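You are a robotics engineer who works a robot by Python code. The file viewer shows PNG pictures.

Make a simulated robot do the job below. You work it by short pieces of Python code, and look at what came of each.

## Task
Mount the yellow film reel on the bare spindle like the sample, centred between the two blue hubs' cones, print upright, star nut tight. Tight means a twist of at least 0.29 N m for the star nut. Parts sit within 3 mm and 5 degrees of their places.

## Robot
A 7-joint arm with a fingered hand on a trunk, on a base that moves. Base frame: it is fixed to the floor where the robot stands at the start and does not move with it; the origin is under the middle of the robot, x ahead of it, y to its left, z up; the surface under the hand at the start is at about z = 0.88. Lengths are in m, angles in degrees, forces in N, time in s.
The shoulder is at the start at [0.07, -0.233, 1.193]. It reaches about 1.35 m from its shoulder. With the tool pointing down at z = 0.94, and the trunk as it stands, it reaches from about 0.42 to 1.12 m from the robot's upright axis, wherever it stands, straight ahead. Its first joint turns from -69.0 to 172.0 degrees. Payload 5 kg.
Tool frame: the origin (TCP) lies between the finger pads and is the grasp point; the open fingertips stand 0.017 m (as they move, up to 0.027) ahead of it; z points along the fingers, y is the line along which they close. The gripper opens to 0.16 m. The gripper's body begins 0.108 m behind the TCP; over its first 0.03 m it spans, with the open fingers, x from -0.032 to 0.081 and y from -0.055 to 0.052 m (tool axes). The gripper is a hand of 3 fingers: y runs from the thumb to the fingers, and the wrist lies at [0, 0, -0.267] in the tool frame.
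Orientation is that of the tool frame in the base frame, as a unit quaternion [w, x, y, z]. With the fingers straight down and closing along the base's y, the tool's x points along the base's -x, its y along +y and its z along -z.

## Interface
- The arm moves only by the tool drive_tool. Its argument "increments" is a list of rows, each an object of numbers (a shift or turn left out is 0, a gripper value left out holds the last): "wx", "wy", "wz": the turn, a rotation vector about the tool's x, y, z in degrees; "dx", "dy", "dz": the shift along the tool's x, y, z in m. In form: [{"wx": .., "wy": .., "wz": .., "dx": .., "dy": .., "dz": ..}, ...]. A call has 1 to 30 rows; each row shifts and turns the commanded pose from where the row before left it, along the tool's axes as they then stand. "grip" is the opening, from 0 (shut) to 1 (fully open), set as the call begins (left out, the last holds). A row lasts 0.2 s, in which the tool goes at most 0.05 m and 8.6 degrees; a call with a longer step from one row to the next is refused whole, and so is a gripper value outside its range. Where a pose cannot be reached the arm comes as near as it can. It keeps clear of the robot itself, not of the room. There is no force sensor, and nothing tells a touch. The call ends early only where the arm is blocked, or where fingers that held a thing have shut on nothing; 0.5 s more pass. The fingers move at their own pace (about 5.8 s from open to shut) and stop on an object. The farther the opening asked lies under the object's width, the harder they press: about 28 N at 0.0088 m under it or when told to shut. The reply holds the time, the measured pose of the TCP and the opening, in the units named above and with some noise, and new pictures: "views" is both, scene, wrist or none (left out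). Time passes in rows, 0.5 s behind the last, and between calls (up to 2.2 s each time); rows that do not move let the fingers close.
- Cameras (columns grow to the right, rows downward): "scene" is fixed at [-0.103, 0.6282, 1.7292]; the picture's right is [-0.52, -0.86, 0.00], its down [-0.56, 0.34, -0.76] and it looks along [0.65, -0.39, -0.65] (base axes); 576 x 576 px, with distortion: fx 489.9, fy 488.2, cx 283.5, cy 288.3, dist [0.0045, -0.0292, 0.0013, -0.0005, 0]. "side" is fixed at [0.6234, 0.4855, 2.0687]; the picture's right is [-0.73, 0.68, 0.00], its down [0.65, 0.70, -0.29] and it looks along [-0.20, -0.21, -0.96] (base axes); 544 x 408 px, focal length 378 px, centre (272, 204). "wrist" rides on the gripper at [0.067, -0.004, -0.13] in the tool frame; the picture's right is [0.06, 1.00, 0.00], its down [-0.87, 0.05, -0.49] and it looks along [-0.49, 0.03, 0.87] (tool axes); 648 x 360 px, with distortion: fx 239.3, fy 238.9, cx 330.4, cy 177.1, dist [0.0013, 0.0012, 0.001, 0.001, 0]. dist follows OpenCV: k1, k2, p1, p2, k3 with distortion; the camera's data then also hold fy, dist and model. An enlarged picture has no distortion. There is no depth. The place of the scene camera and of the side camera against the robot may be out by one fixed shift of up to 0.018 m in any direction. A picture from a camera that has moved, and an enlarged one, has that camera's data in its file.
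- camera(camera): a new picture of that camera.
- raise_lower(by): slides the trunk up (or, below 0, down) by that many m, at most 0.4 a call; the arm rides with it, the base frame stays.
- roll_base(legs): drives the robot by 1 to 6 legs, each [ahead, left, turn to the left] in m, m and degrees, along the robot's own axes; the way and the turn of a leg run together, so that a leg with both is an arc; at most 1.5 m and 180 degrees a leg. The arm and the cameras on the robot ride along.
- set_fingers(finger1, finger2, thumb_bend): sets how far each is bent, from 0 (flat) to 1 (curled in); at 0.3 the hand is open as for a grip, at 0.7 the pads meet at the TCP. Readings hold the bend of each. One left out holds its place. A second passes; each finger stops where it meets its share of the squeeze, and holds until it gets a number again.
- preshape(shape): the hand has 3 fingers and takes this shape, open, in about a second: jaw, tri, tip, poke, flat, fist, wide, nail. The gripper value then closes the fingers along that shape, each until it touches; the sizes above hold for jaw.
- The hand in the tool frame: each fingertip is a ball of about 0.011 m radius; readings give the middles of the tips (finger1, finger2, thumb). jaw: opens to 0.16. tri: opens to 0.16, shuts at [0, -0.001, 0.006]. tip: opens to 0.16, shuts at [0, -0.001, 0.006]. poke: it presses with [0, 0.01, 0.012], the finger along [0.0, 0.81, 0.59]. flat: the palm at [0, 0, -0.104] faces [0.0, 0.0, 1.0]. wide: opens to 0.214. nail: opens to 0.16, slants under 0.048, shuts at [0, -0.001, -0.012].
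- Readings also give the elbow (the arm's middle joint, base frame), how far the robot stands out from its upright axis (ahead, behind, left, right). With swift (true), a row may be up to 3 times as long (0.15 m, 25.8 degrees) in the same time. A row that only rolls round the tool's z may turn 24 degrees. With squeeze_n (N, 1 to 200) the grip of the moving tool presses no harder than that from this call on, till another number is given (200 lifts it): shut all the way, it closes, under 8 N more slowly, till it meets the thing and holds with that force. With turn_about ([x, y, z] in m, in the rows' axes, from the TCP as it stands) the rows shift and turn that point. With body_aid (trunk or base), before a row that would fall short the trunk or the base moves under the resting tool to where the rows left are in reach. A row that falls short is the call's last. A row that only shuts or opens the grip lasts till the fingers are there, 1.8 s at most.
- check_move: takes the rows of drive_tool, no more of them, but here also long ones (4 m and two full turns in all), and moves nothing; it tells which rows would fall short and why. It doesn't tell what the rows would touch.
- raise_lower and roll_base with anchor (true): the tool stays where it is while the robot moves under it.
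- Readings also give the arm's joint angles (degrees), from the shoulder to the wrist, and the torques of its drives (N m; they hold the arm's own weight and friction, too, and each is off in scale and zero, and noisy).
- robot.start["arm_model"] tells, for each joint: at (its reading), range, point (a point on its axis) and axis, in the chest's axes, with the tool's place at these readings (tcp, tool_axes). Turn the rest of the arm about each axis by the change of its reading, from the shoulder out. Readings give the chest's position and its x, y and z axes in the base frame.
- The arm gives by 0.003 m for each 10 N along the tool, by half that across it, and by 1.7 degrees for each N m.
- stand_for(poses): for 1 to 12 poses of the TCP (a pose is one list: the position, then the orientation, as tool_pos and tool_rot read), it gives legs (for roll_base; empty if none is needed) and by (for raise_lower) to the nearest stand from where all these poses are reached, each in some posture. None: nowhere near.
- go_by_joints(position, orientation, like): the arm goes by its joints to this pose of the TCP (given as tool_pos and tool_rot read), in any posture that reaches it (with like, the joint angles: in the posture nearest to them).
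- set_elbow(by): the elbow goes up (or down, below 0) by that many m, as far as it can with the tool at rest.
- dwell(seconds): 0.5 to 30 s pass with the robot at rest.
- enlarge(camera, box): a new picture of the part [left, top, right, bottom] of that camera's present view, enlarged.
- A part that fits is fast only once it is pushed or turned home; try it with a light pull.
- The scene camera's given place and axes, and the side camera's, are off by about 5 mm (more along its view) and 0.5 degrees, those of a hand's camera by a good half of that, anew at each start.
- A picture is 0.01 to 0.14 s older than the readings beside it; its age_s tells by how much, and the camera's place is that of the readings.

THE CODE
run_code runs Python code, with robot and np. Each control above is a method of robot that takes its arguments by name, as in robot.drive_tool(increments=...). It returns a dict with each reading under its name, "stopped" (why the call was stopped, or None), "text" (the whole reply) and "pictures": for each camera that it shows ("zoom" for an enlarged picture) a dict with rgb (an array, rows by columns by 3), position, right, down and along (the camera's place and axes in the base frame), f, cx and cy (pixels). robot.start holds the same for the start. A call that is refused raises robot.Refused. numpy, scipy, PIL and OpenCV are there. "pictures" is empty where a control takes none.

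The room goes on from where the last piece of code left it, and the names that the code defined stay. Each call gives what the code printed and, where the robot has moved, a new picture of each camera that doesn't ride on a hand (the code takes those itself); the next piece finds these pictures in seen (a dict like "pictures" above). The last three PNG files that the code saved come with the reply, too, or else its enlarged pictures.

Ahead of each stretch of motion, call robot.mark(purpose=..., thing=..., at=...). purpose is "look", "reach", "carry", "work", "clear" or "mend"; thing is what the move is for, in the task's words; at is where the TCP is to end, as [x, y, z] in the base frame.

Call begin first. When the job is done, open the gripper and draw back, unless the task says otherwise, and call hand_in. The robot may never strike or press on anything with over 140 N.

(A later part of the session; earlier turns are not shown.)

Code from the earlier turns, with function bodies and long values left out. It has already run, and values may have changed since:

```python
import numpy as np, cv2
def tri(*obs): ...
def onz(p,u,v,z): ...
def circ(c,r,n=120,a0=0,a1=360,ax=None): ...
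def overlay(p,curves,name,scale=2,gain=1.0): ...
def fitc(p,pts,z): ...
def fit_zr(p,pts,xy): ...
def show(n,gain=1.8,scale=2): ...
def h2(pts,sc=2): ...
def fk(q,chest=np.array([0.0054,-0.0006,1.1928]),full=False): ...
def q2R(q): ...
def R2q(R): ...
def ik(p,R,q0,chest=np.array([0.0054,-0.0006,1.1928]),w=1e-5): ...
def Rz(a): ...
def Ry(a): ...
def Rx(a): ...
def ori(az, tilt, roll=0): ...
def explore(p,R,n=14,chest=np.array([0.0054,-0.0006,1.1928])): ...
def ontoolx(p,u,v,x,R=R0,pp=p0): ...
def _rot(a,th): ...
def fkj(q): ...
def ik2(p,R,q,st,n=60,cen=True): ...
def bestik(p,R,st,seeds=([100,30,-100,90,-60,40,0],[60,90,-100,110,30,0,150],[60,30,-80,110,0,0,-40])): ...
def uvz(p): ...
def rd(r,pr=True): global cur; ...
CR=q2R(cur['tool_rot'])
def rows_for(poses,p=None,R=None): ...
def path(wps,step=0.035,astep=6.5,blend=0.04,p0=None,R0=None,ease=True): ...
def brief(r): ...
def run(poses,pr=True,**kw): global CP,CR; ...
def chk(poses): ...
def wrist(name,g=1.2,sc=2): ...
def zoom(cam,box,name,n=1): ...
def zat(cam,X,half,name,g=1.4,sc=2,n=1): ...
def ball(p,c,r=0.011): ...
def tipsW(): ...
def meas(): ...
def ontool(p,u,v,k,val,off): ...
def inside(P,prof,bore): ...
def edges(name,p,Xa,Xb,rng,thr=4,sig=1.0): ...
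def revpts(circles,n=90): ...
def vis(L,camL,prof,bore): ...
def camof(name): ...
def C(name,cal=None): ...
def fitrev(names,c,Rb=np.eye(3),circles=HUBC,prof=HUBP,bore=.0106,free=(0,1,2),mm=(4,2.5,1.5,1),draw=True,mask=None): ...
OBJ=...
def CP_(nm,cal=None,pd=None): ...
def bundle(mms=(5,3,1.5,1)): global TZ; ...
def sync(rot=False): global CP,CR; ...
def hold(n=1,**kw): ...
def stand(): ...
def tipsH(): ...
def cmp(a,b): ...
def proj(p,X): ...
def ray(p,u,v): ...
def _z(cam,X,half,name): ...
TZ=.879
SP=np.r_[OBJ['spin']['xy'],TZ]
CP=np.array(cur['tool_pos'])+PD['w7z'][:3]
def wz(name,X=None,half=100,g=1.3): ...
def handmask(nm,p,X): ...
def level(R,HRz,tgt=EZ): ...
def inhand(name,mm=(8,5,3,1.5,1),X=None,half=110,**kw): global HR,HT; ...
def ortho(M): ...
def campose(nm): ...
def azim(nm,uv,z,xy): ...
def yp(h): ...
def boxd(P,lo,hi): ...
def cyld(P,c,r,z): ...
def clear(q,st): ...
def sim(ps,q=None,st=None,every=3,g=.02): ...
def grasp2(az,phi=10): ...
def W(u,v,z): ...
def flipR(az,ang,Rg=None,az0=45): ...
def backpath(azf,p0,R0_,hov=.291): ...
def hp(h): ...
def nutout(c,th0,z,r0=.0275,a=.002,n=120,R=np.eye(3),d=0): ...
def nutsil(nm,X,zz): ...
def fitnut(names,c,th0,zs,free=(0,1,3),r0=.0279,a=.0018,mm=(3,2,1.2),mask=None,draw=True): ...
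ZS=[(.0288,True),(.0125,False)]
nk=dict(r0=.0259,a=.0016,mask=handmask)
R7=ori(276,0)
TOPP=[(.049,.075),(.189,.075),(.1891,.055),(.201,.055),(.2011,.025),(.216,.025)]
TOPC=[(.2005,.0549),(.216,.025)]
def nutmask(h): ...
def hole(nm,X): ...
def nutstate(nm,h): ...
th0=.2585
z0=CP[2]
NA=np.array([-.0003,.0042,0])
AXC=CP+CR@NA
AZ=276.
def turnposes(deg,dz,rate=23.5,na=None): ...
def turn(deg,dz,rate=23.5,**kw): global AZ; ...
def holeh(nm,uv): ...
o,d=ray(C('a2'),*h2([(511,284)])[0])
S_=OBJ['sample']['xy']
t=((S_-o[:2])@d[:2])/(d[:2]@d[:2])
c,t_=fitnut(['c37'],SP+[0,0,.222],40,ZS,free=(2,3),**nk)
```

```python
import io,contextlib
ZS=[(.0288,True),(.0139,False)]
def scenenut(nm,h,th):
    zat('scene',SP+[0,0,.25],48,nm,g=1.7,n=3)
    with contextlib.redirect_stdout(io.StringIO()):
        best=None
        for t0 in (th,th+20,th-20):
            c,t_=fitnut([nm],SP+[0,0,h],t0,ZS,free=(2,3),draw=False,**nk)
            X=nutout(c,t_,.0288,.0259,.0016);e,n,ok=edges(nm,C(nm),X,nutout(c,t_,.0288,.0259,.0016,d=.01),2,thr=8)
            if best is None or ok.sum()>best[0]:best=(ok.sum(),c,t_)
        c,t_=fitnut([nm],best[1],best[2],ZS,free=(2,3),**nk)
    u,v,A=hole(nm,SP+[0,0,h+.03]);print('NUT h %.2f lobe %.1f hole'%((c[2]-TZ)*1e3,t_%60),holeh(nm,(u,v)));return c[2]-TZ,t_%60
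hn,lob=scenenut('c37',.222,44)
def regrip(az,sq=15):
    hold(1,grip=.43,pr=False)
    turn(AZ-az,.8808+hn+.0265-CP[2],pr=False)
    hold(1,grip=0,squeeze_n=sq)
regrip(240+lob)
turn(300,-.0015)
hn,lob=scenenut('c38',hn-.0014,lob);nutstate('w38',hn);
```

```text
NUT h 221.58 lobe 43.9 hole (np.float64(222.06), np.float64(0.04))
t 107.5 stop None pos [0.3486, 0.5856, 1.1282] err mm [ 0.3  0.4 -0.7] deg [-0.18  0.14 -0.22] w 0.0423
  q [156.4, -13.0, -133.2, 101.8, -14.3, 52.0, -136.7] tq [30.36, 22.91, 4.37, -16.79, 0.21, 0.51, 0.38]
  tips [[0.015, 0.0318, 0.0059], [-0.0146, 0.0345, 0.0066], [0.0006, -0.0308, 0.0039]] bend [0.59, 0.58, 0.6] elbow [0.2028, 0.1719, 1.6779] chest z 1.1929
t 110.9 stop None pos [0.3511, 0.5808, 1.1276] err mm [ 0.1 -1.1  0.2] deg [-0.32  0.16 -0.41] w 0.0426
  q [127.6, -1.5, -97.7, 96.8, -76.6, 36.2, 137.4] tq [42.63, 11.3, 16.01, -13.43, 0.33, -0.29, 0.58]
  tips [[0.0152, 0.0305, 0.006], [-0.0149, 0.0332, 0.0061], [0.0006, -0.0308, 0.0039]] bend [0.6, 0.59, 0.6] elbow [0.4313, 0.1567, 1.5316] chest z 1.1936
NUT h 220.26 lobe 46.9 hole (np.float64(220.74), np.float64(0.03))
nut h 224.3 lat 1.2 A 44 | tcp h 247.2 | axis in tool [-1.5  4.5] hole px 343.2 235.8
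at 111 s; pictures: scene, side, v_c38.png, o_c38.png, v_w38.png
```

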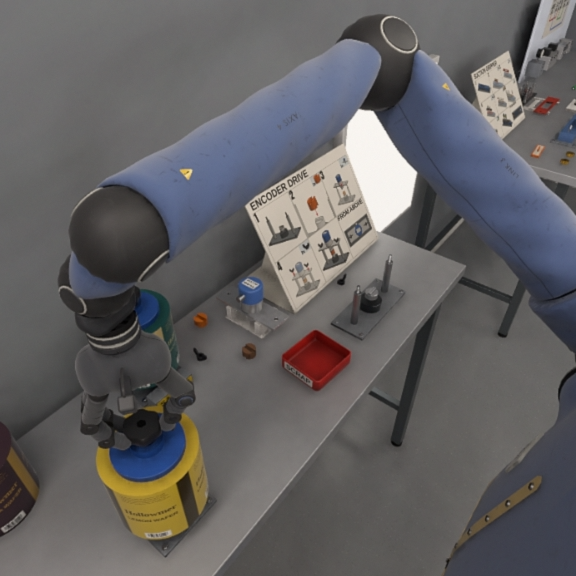

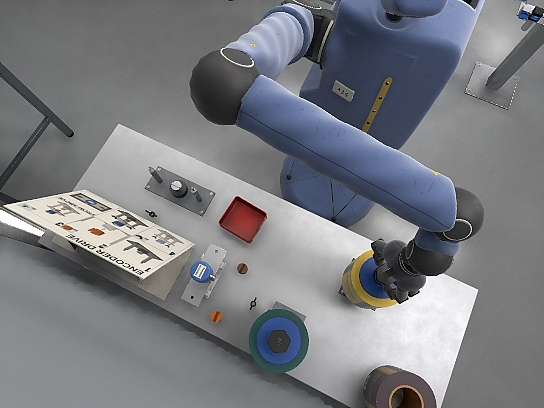

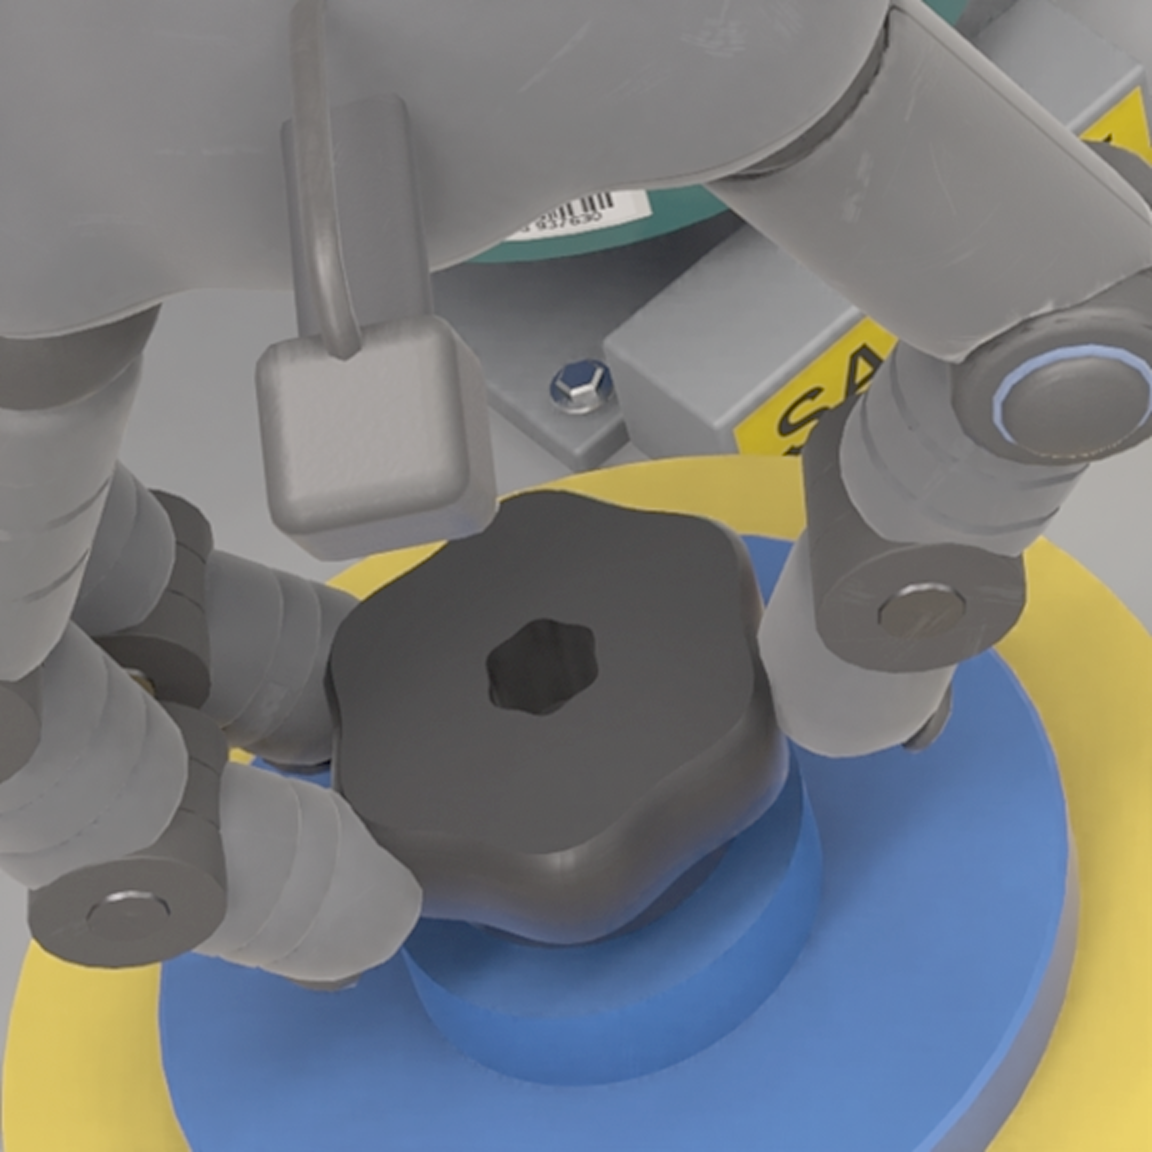

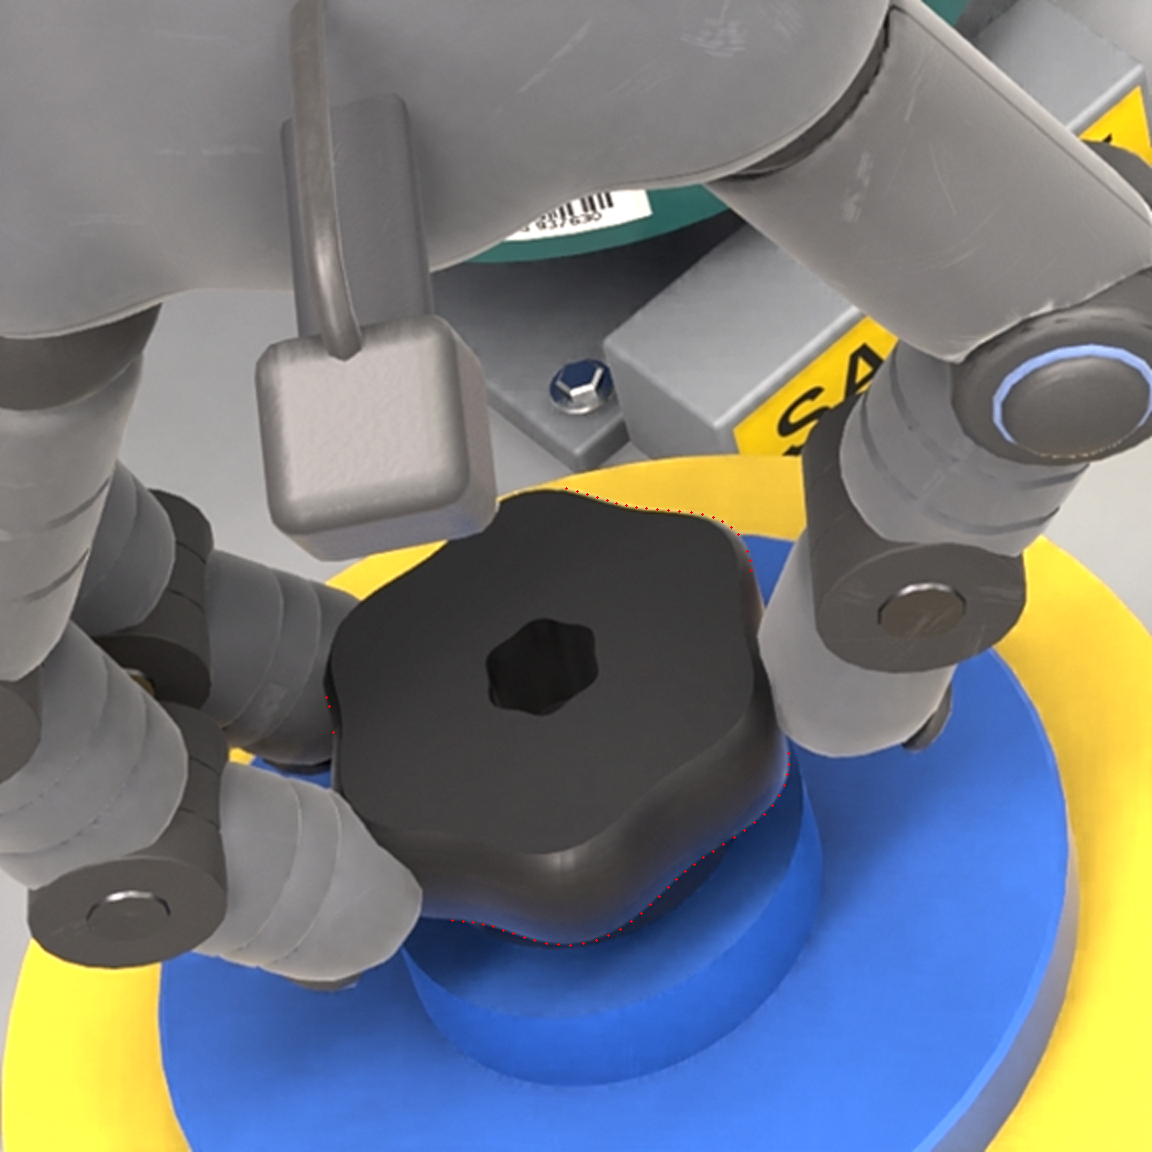

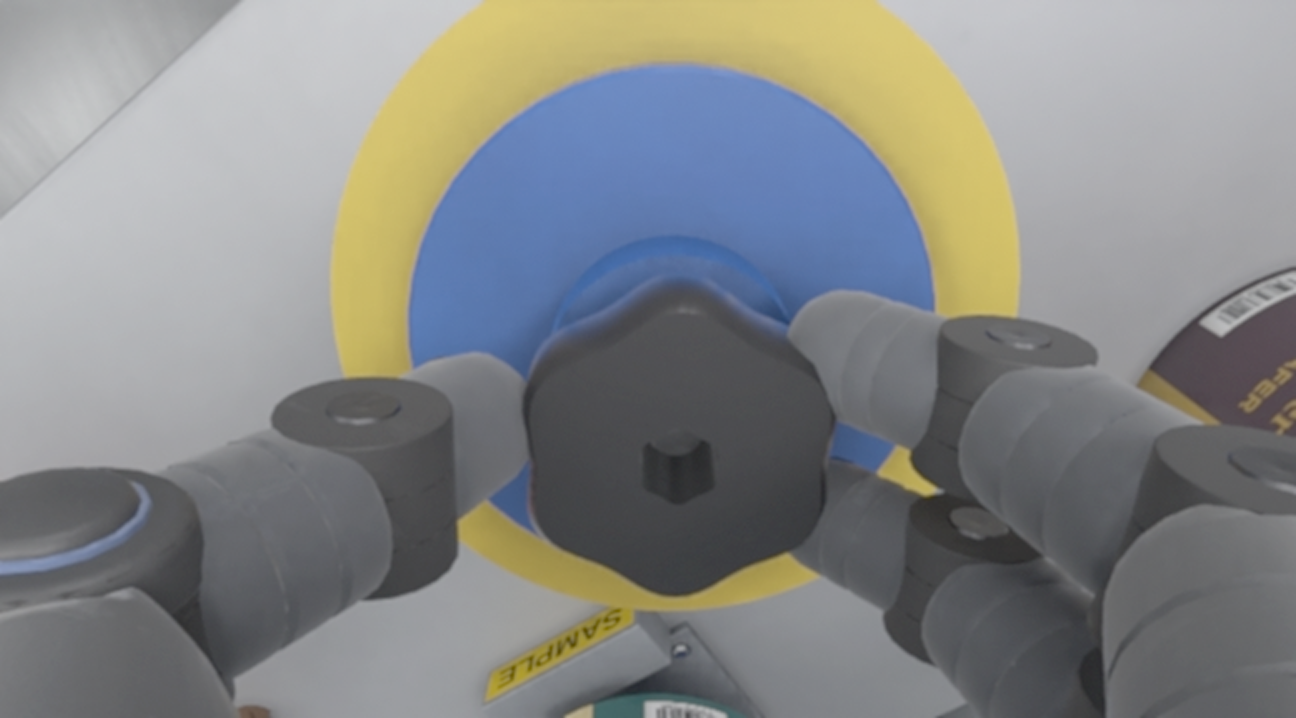

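```python
NA=np.array([-.0008,.0043,0]);AXC=AXC+[.0005,-.0003,0]
for i in range(2):
    regrip(240+lob)
    turn(300,-.0014)
    hn,lob=scenenut('c39',hn-.0014,lob+2);nutstate('w39',hn)
    if hn<.2178:break
```

```text
t 117.2 stop None pos [0.3496, 0.5844, 1.1277] err mm [ 1.  -0.7  0.1] deg [-0.09  0.07 -0.25] w 0.0427
  q [156.8, -13.4, -133.9, 101.9, -13.1, 51.9, -139.1] tq [30.82, 23.29, 5.83, -16.72, 0.48, 0.4, 0.56]
  tips [[0.015, 0.0325, 0.0061], [-0.0155, 0.0328, 0.0057], [-0.0001, -0.031, 0.0045]] bend [0.59, 0.59, 0.6] elbow [0.2012, 0.1758, 1.6756] chest z 1.1921
t 120.6 stop None pos [0.3503, 0.5822, 1.1245] err mm [-0.9  0.6 -1.7] deg [ 0.09 -0.24 -0.48] w 0.04
  q [127.9, -1.3, -98.0, 97.2, -75.7, 36.1, 134.9] tq [40.75, 15.37, 14.77, -14.14, -0.88, 0.15, 0.45]
  tips [[0.0154, 0.0299, 0.006], [-0.015, 0.0327, 0.0069], [-0.0004, -0.0294, 0.0042]] bend [0.61, 0.59, 0.6] elbow [0.4337, 0.1536, 1.5337] chest z 1.1922
NUT h 218.92 lobe 53.1 hole (np.float64(219.59), np.float64(0.1))
nut h 223.1 lat 1.1 A 42 | tcp h 246.0 | axis in tool [-2.6  3.7] hole px 340.6 238.9
t 127.2 stop None pos [0.3498, 0.585, 1.1263] err mm [1.1 0.4 0.1] deg [-0.06 -0.1  -0.12] w 0.0421
  q [156.8, -13.4, -133.8, 102.1, -13.2, 51.6, -145.4] tq [29.35, 22.49, 4.35, -18.25, 0.06, 0.51, 0.44]
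  tips [[0.0153, 0.032, 0.0068], [-0.0155, 0.0338, 0.006], [-0.0002, -0.0306, 0.0039]] bend [0.59, 0.58, 0.6] elbow [0.1959, 0.1735, 1.6789] chest z 1.1927
t 130.6 stop None pos [0.3492, 0.5812, 1.1244] err mm [-2.4 -0.2 -0.4] deg [-0.34  0.14 -0.12] w 0.0405
  q [127.6, -1.5, -98.0, 96.8, -76.2, 36.4, 128.0] tq [42.36, 12.89, 14.94, -14.11, -0.86, -0.63, 0.28]
  tips [[0.015, 0.0283, 0.0056], [-0.0155, 0.0338, 0.006], [0.0005, -0.0291, 0.0037]] bend [0.61, 0.59, 0.61] elbow [0.4324, 0.1538, 1.5309] chest z 1.1923
NUT h 217.57 lobe 1.0 hole (np.float64(218.46), np.float64(0.15))
nut h 221.5 lat 0.3 A 28 | tcp h 244.6 | axis in tool [-3.3  4.2] hole px 338.8 240.6
at 131 s; pictures: scene, side, v_c39.png, o_c39.png, v_w39.png
```

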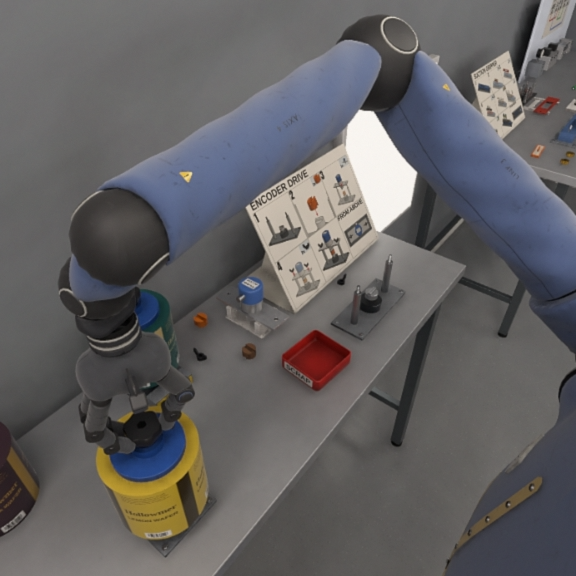

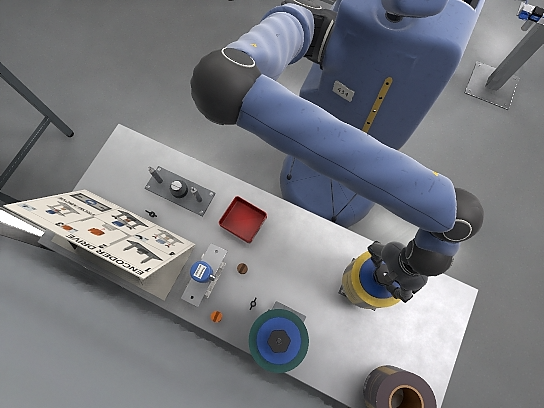

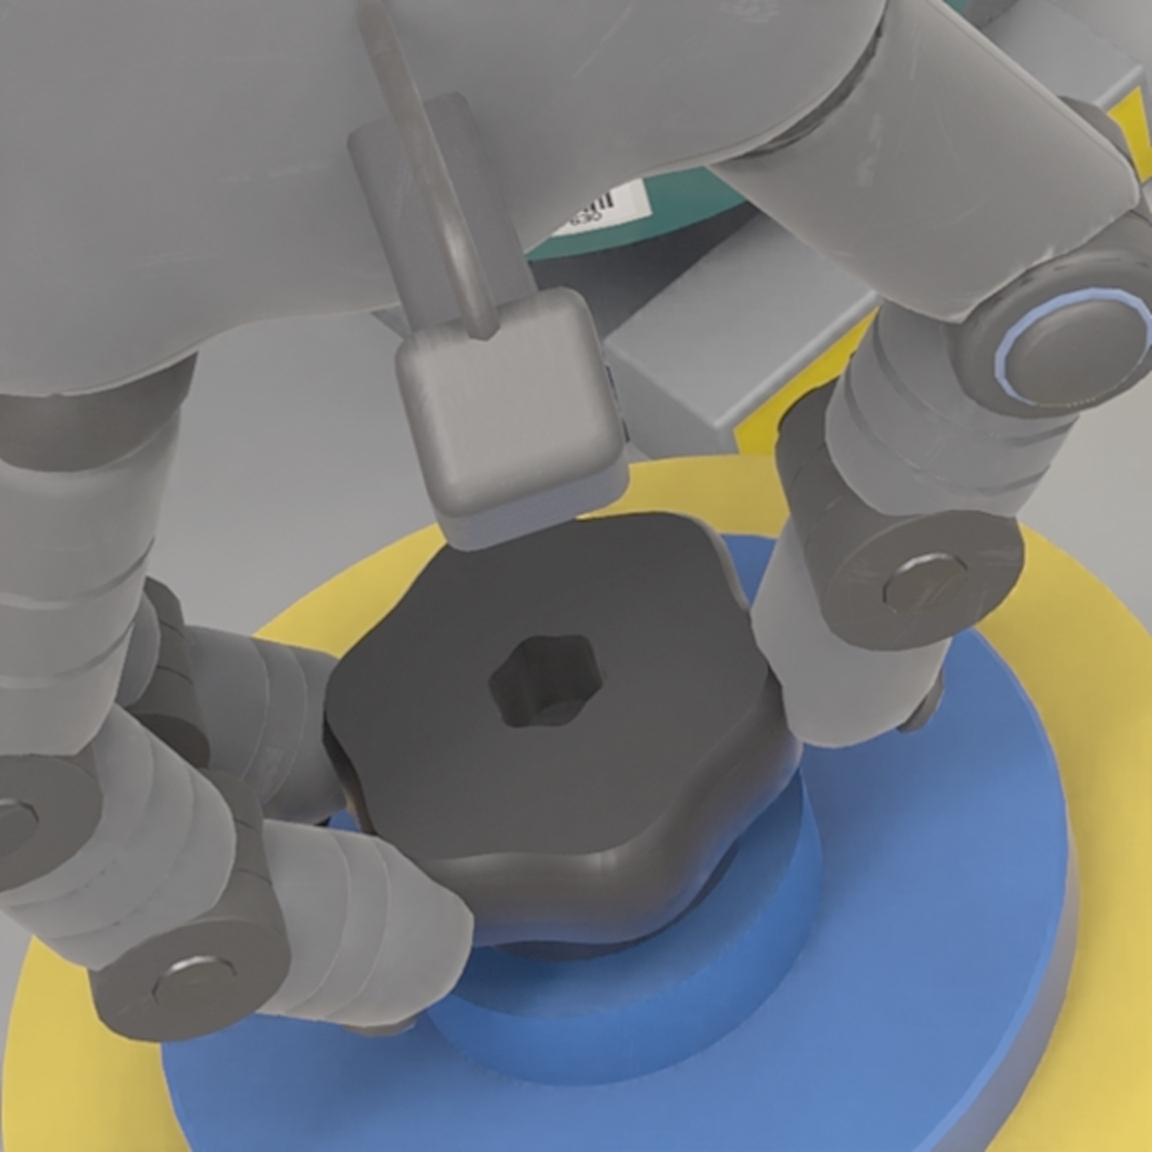

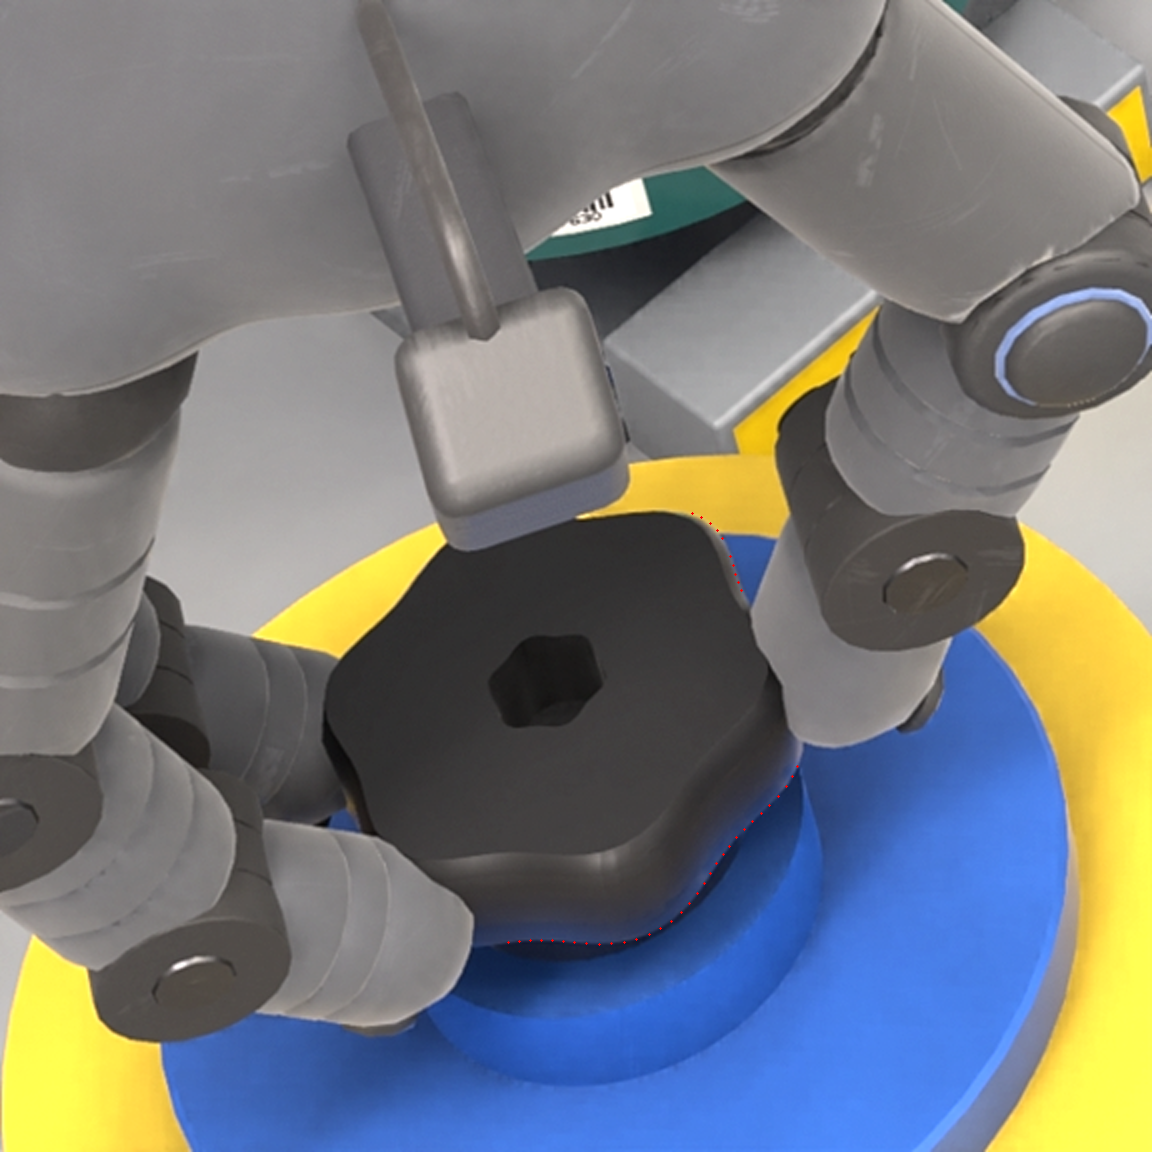

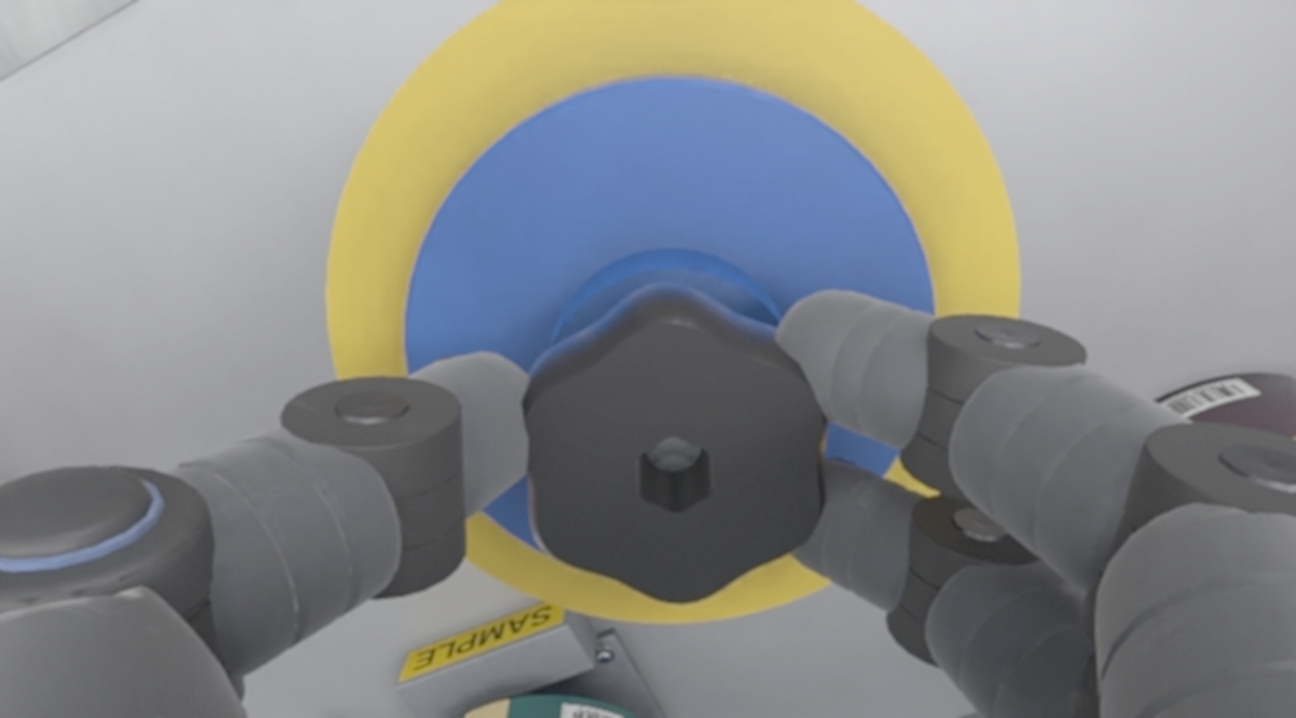

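```python
c,t_=fitnut(['a2'],np.r_[S_,TZ+.216],20,ZS,free=(2,3),draw=False,r0=.0259,a=.0016);print('sample',(c[2]-TZ)*1e3)
hold(1,grip=.43,pr=False)
NA=np.array([-.0005,.0012,0])
turn(AZ-271,.8808+hn+.0268-CP[2],pr=False)
hold(1,grip=0,squeeze_n=15);nutstate('w40',hn)
turn(300,-.0013)
hn,lob=scenenut('c41',hn-.0013,lob+2);nutstate('w41',hn);
```

```text
['a2'] nut [0.6531 0.5174 1.0962] lobe 20.9 r [0.0259 0.0016] n 106 med 0.34
sample 216.1076631821145
Traceback (most recent call last):
  File "code59", line 5, in <module>
    turn(AZ-271,.8808+hn+.0268-CP[2],pr=False)
    ~~~~^^^^^^^^^^^^^^^^^^^^^^^^^^^^^^^^^^^^^^
  File "code55", line 11, in turn
    ps=turnposes(deg,dz,rate);r=run(ps,**kw);AZ-=deg;return r
                                ~~~^^^^^^^^^
  File "code13", line 29, in run
    r=rd(robot.drive_tool(increments=rows_for(ch),**kw),False);CP,CR=ch[-1][0].copy(),ch[-1][1].copy()
         ~~~~~~~~~~~~~~~~^^^^^^^^^^^^^^^^^^^^^^^^^^^^^^
Refused: row 1 steps farther than a row can; nothing moved
at 132 s; pictures: scene, side
```

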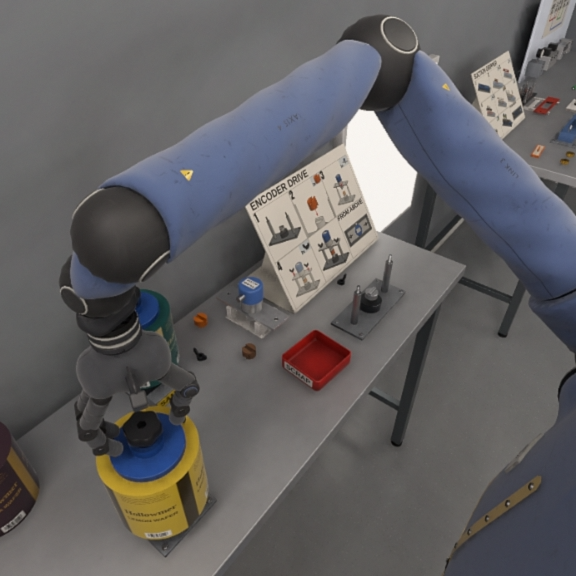

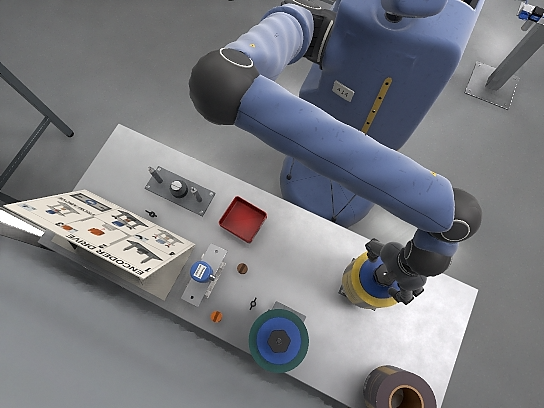

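```python
def turnposes(deg,dz,rate=23.5):
    na0=CR.T@(np.r_[AXC[:2],CP[2]]-CP)
    n=int(np.ceil(abs(deg)/rate+1));v=np.ones(n);v[0]=v[-1]=.5;k=np.cumsum(v)/v.sum();out=[]
    for f in k:
        R=ori(AZ-deg*f,0);out.append((np.r_[AXC[:2],CP[2]+dz*f]-R@(na0+(NA-na0)*f),R))
    return out
print(AZ);nutstate('w39b',hn)
turn(AZ-271,.8808+hn+.0268-CP[2],pr=False);nutstate('w40a',hn)
hold(1,grip=0,squeeze_n=15);nutstate('w40',hn)
turn(300,-.0013)
hn,lob=scenenut('c41',hn-.0013,lob+2);nutstate('w41',hn);
```

```text
-6.876543280637634
nut h 222.0 lat 0.7 A 29 | tcp h 244.8 | axis in tool [-1.3  4.7] hole px 342.5 235.4
nut h 221.9 lat 0.2 A 54 | tcp h 244.1 | axis in tool [0.3 2.3] hole px 332.7 232.2
t 136.9 stop None pos [0.3521, 0.5859, 1.1235] err mm [ 0.4 -0.1 -1.7] deg [-0.16 -0.   -0.03] w 0.0428
  q [156.0, -13.1, -133.4, 101.7, -14.5, 51.7, -124.1] tq [31.62, 22.24, 3.95, -17.71, -0.05, 0.27, 0.48]
  tips [[0.0153, 0.0341, 0.0052], [-0.0149, 0.0338, 0.0061], [0.0002, -0.03, 0.0044]] bend [0.58, 0.58, 0.61] elbow [0.207, 0.1788, 1.6766] chest z 1.1931
nut h 221.8 lat 0.2 A 61 | tcp h 243.9 | axis in tool [-0.4  2.3] hole px 333.9 234.3
t 140.2 stop None pos [0.3519, 0.5831, 1.123] err mm [-0.  -1.7 -0.9] deg [-0.06 -0.22 -0.32] w 0.0417
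  q [128.2, -1.7, -98.9, 96.9, -74.9, 36.4, 150.6] tq [41.75, 12.44, 16.24, -12.63, 0.33, -0.02, 0.41]
  tips [[0.015, 0.0332, 0.0068], [-0.0149, 0.0338, 0.0061], [0.0003, -0.0292, 0.0052]] bend [0.59, 0.58, 0.61] elbow [0.429, 0.1543, 1.5381] chest z 1.193
NUT h 215.78 lobe 1.2 hole (np.float64(217.04), np.float64(0.94))
nut h 220.0 lat 0.8 A 2 | tcp h 243.3 | axis in tool [-0.2  2. ] hole px 334.9 231.4
at 140 s; pictures: scene, side, v_c41.png, o_c41.png, v_w41.png
```

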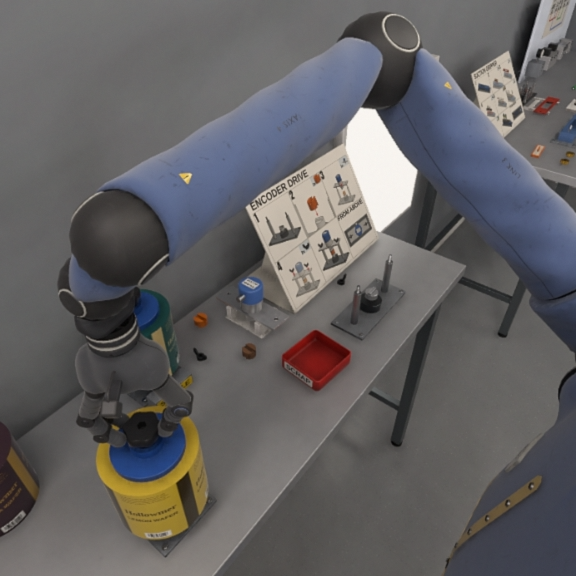

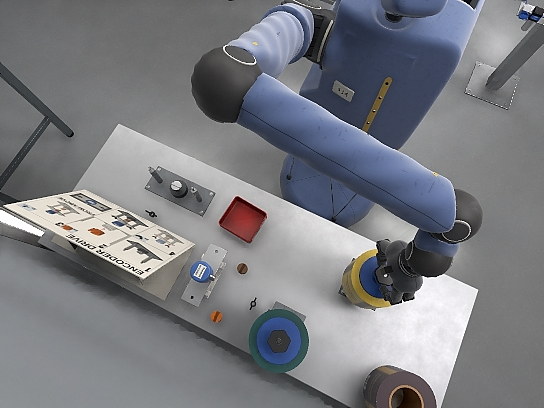

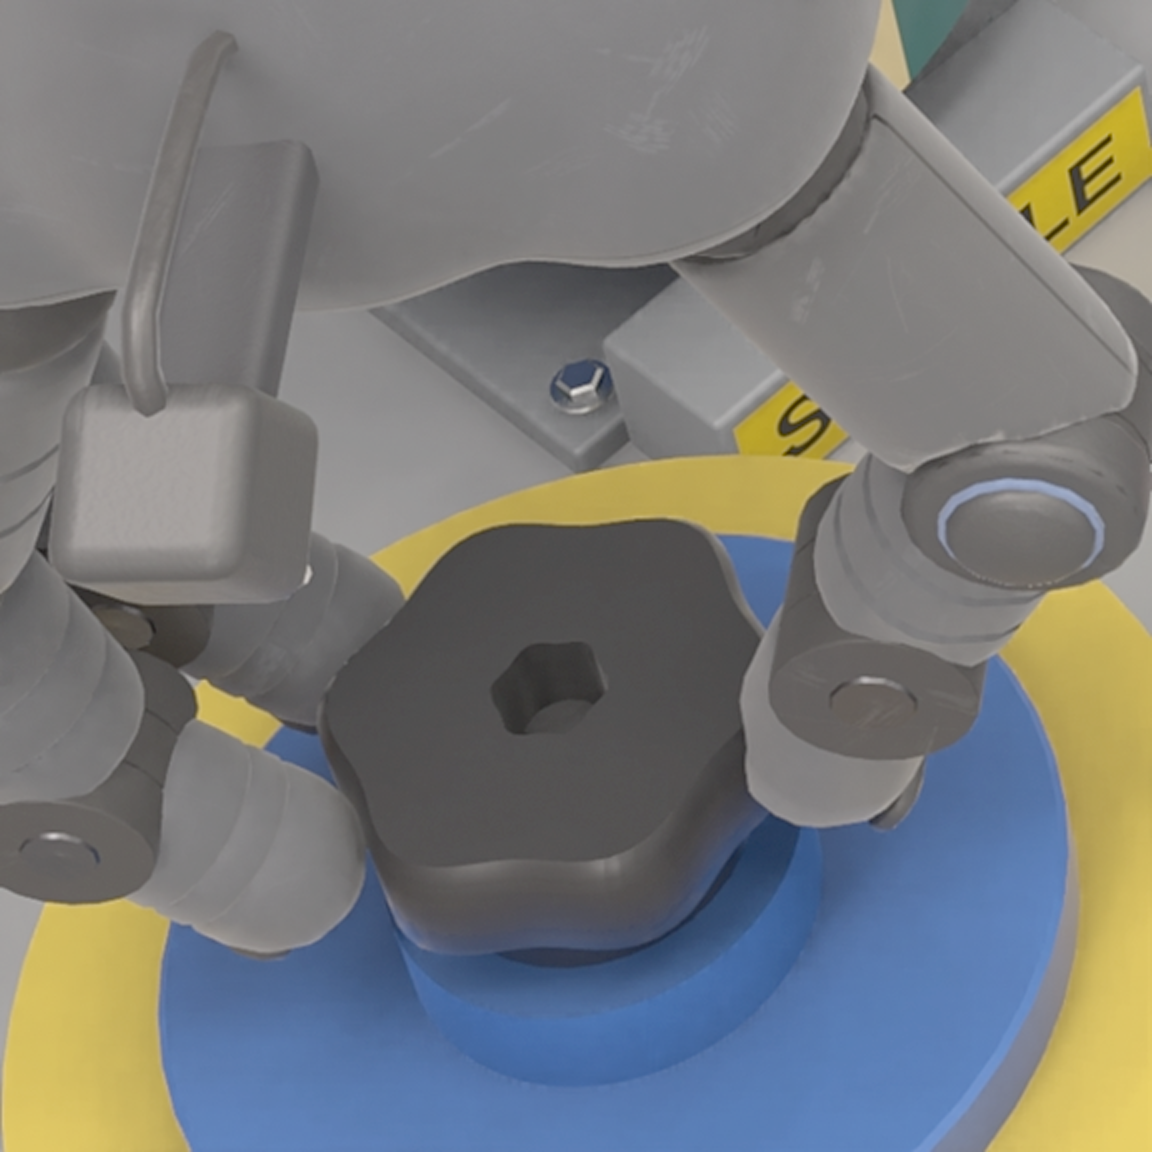

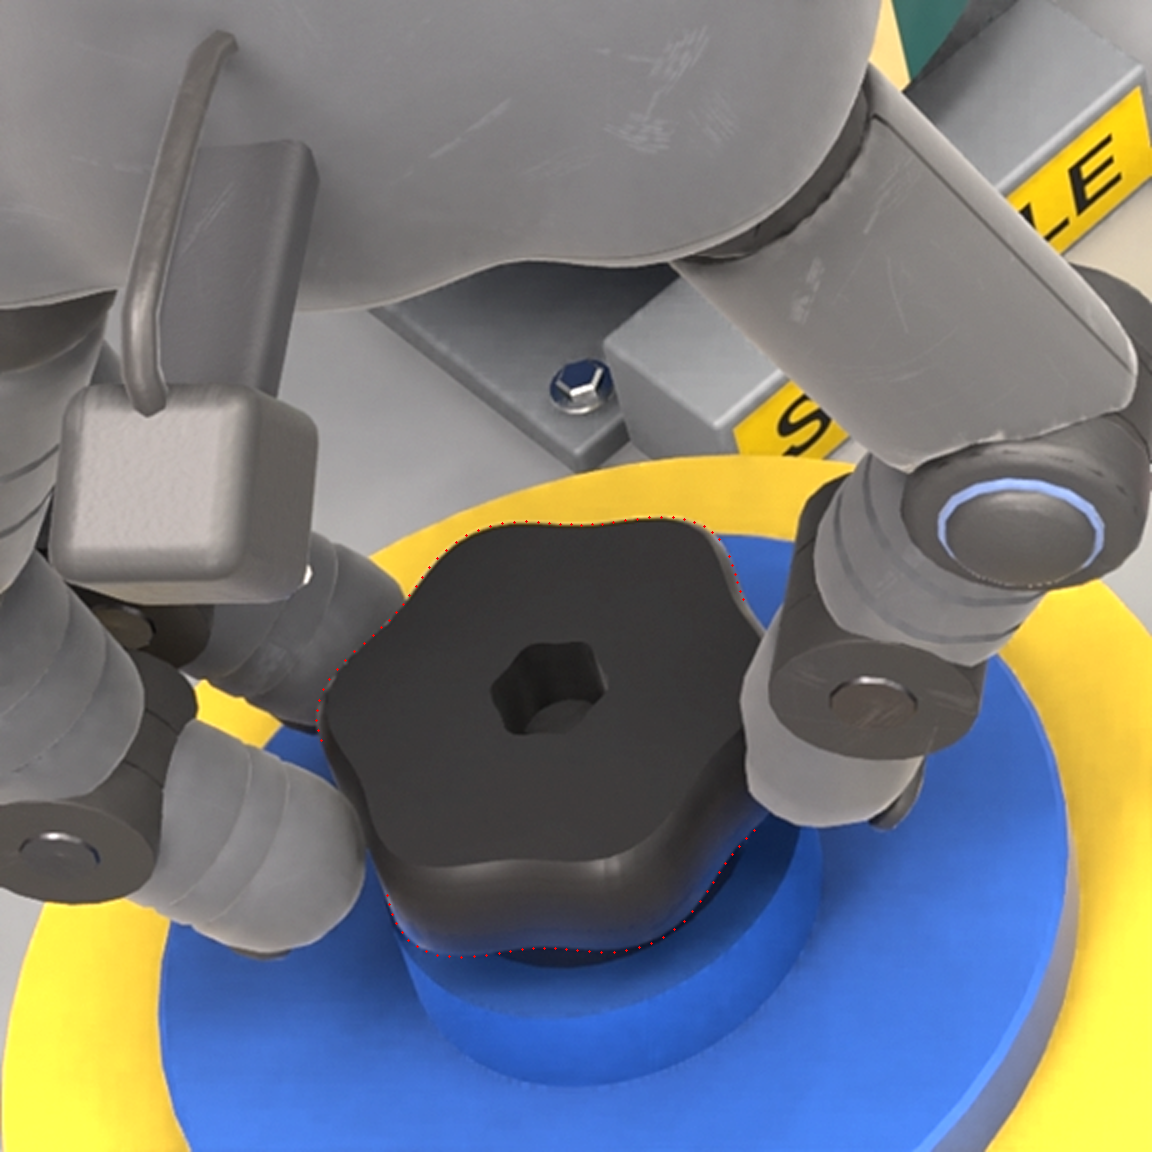

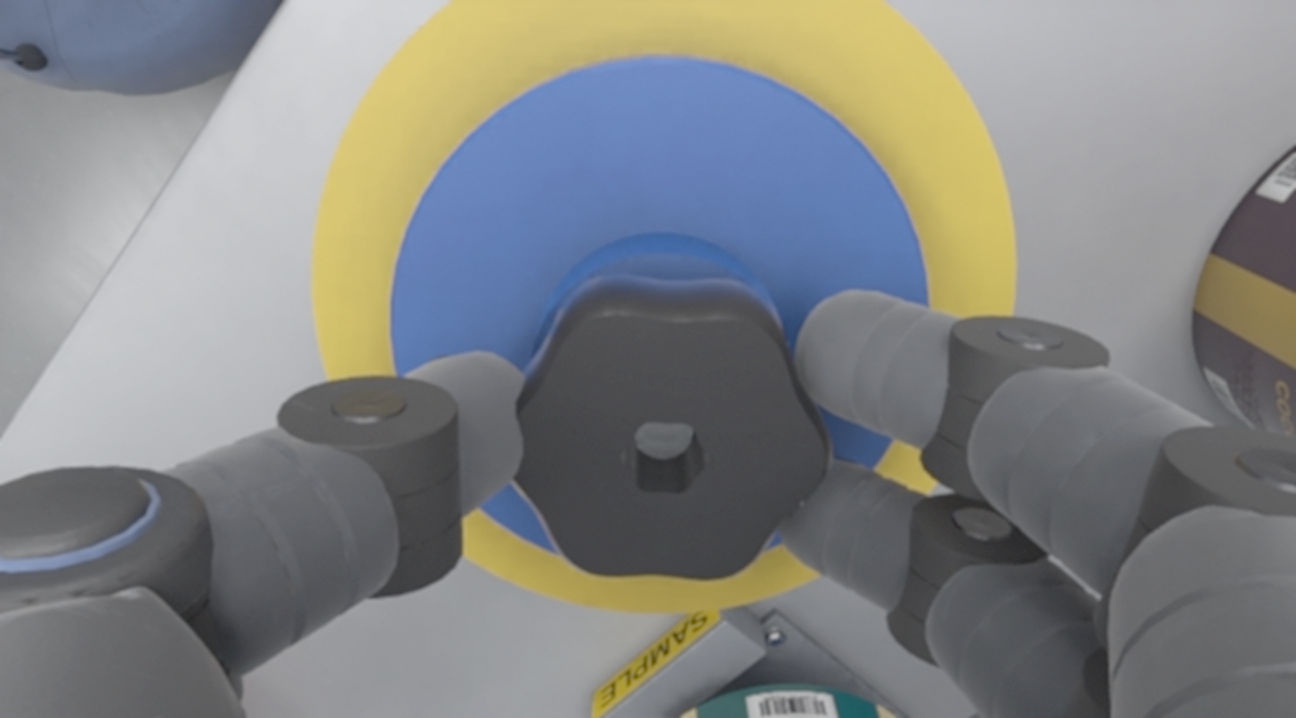

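```python
def nutang(nm,th):
    zoom('wrist',[160,45,506,237],nm,3);show(nm,1.7);pm,Rm=campose(nm)
    azc=np.degrees(np.arctan2(-Rm[1,0],-Rm[0,0]))
    with contextlib.redirect_stdout(io.StringIO()):
        ch,_=fitrev([nm],SP,circles=TOPC,prof=TOPP,bore=-1,mask=nutmask(.216),draw=False)
        c,t_=fitnut([nm],ch+[0,0,.216],th,[(.0288,True)],free=(0,1,3),mm=(3,2,1.2,1),**nk)
    lag=(t_-azc)%60-30;print('   AZ',round(AZ,1),'nut lag in hand %.1f'%lag,'tq7',cur['joint torques'][6]);return lag
nutang('w41',1.2)
hold(1,grip=.43,pr=False);NA=np.array([-.0005,.002,0])
turn(AZ-211,0,pr=False)
hold(1,grip=0,squeeze_n=22);l0=nutang('w42',1.2);l=l0
for i in range(8):
    turn(30,-.0001,rate=10);l=nutang('w43',AZ+30+l)
    if l-l0>2.5 or cur['joint torques'][6]>.95:break
```

```text
AZ -29.0 nut lag in hand 1.1 tq7 0.41
t 146.2 stop None pos [0.3516, 0.5875, 1.1212] err mm [-0.8 -0.  -2.7] deg [-0.19 -0.17 -0.26] w 0.0411
  q [152.3, -10.5, -128.3, 101.2, -25.3, 50.6, -69.1] tq [31.72, 21.28, 5.62, -18.94, 0.09, -0.32, 0.19]
  tips [[0.0149, 0.033, 0.006], [-0.0156, 0.0331, 0.0062], [0.0003, -0.0295, 0.005]] bend [0.59, 0.59, 0.61] elbow [0.243, 0.1654, 1.669] chest z 1.1927
   AZ 211.0 nut lag in hand 1.3 tq7 0.19
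t 147.4 stop None pos [0.3499, 0.5871, 1.1219] err mm [-3.5 -0.5 -1.9] deg [-0.35  0.23  0.26] w 0.0395
  q [145.7, -6.9, -120.0, 100.0, -41.2, 48.2, -47.0] tq [35.96, 22.41, 4.3, -22.06, -1.88, -1.49, 0.98]
  tips [[0.0154, 0.0313, 0.0064], [-0.0152, 0.0276, 0.0044], [0.0004, -0.0287, 0.0037]] bend [0.59, 0.61, 0.61] elbow [0.3016, 0.153, 1.6405] chest z 1.1929
   AZ 181.0 nut lag in hand 10.1 tq7 0.98
at 147 s; pictures: scene, side, o_w42.png, v_w43.png, o_w43.png
```

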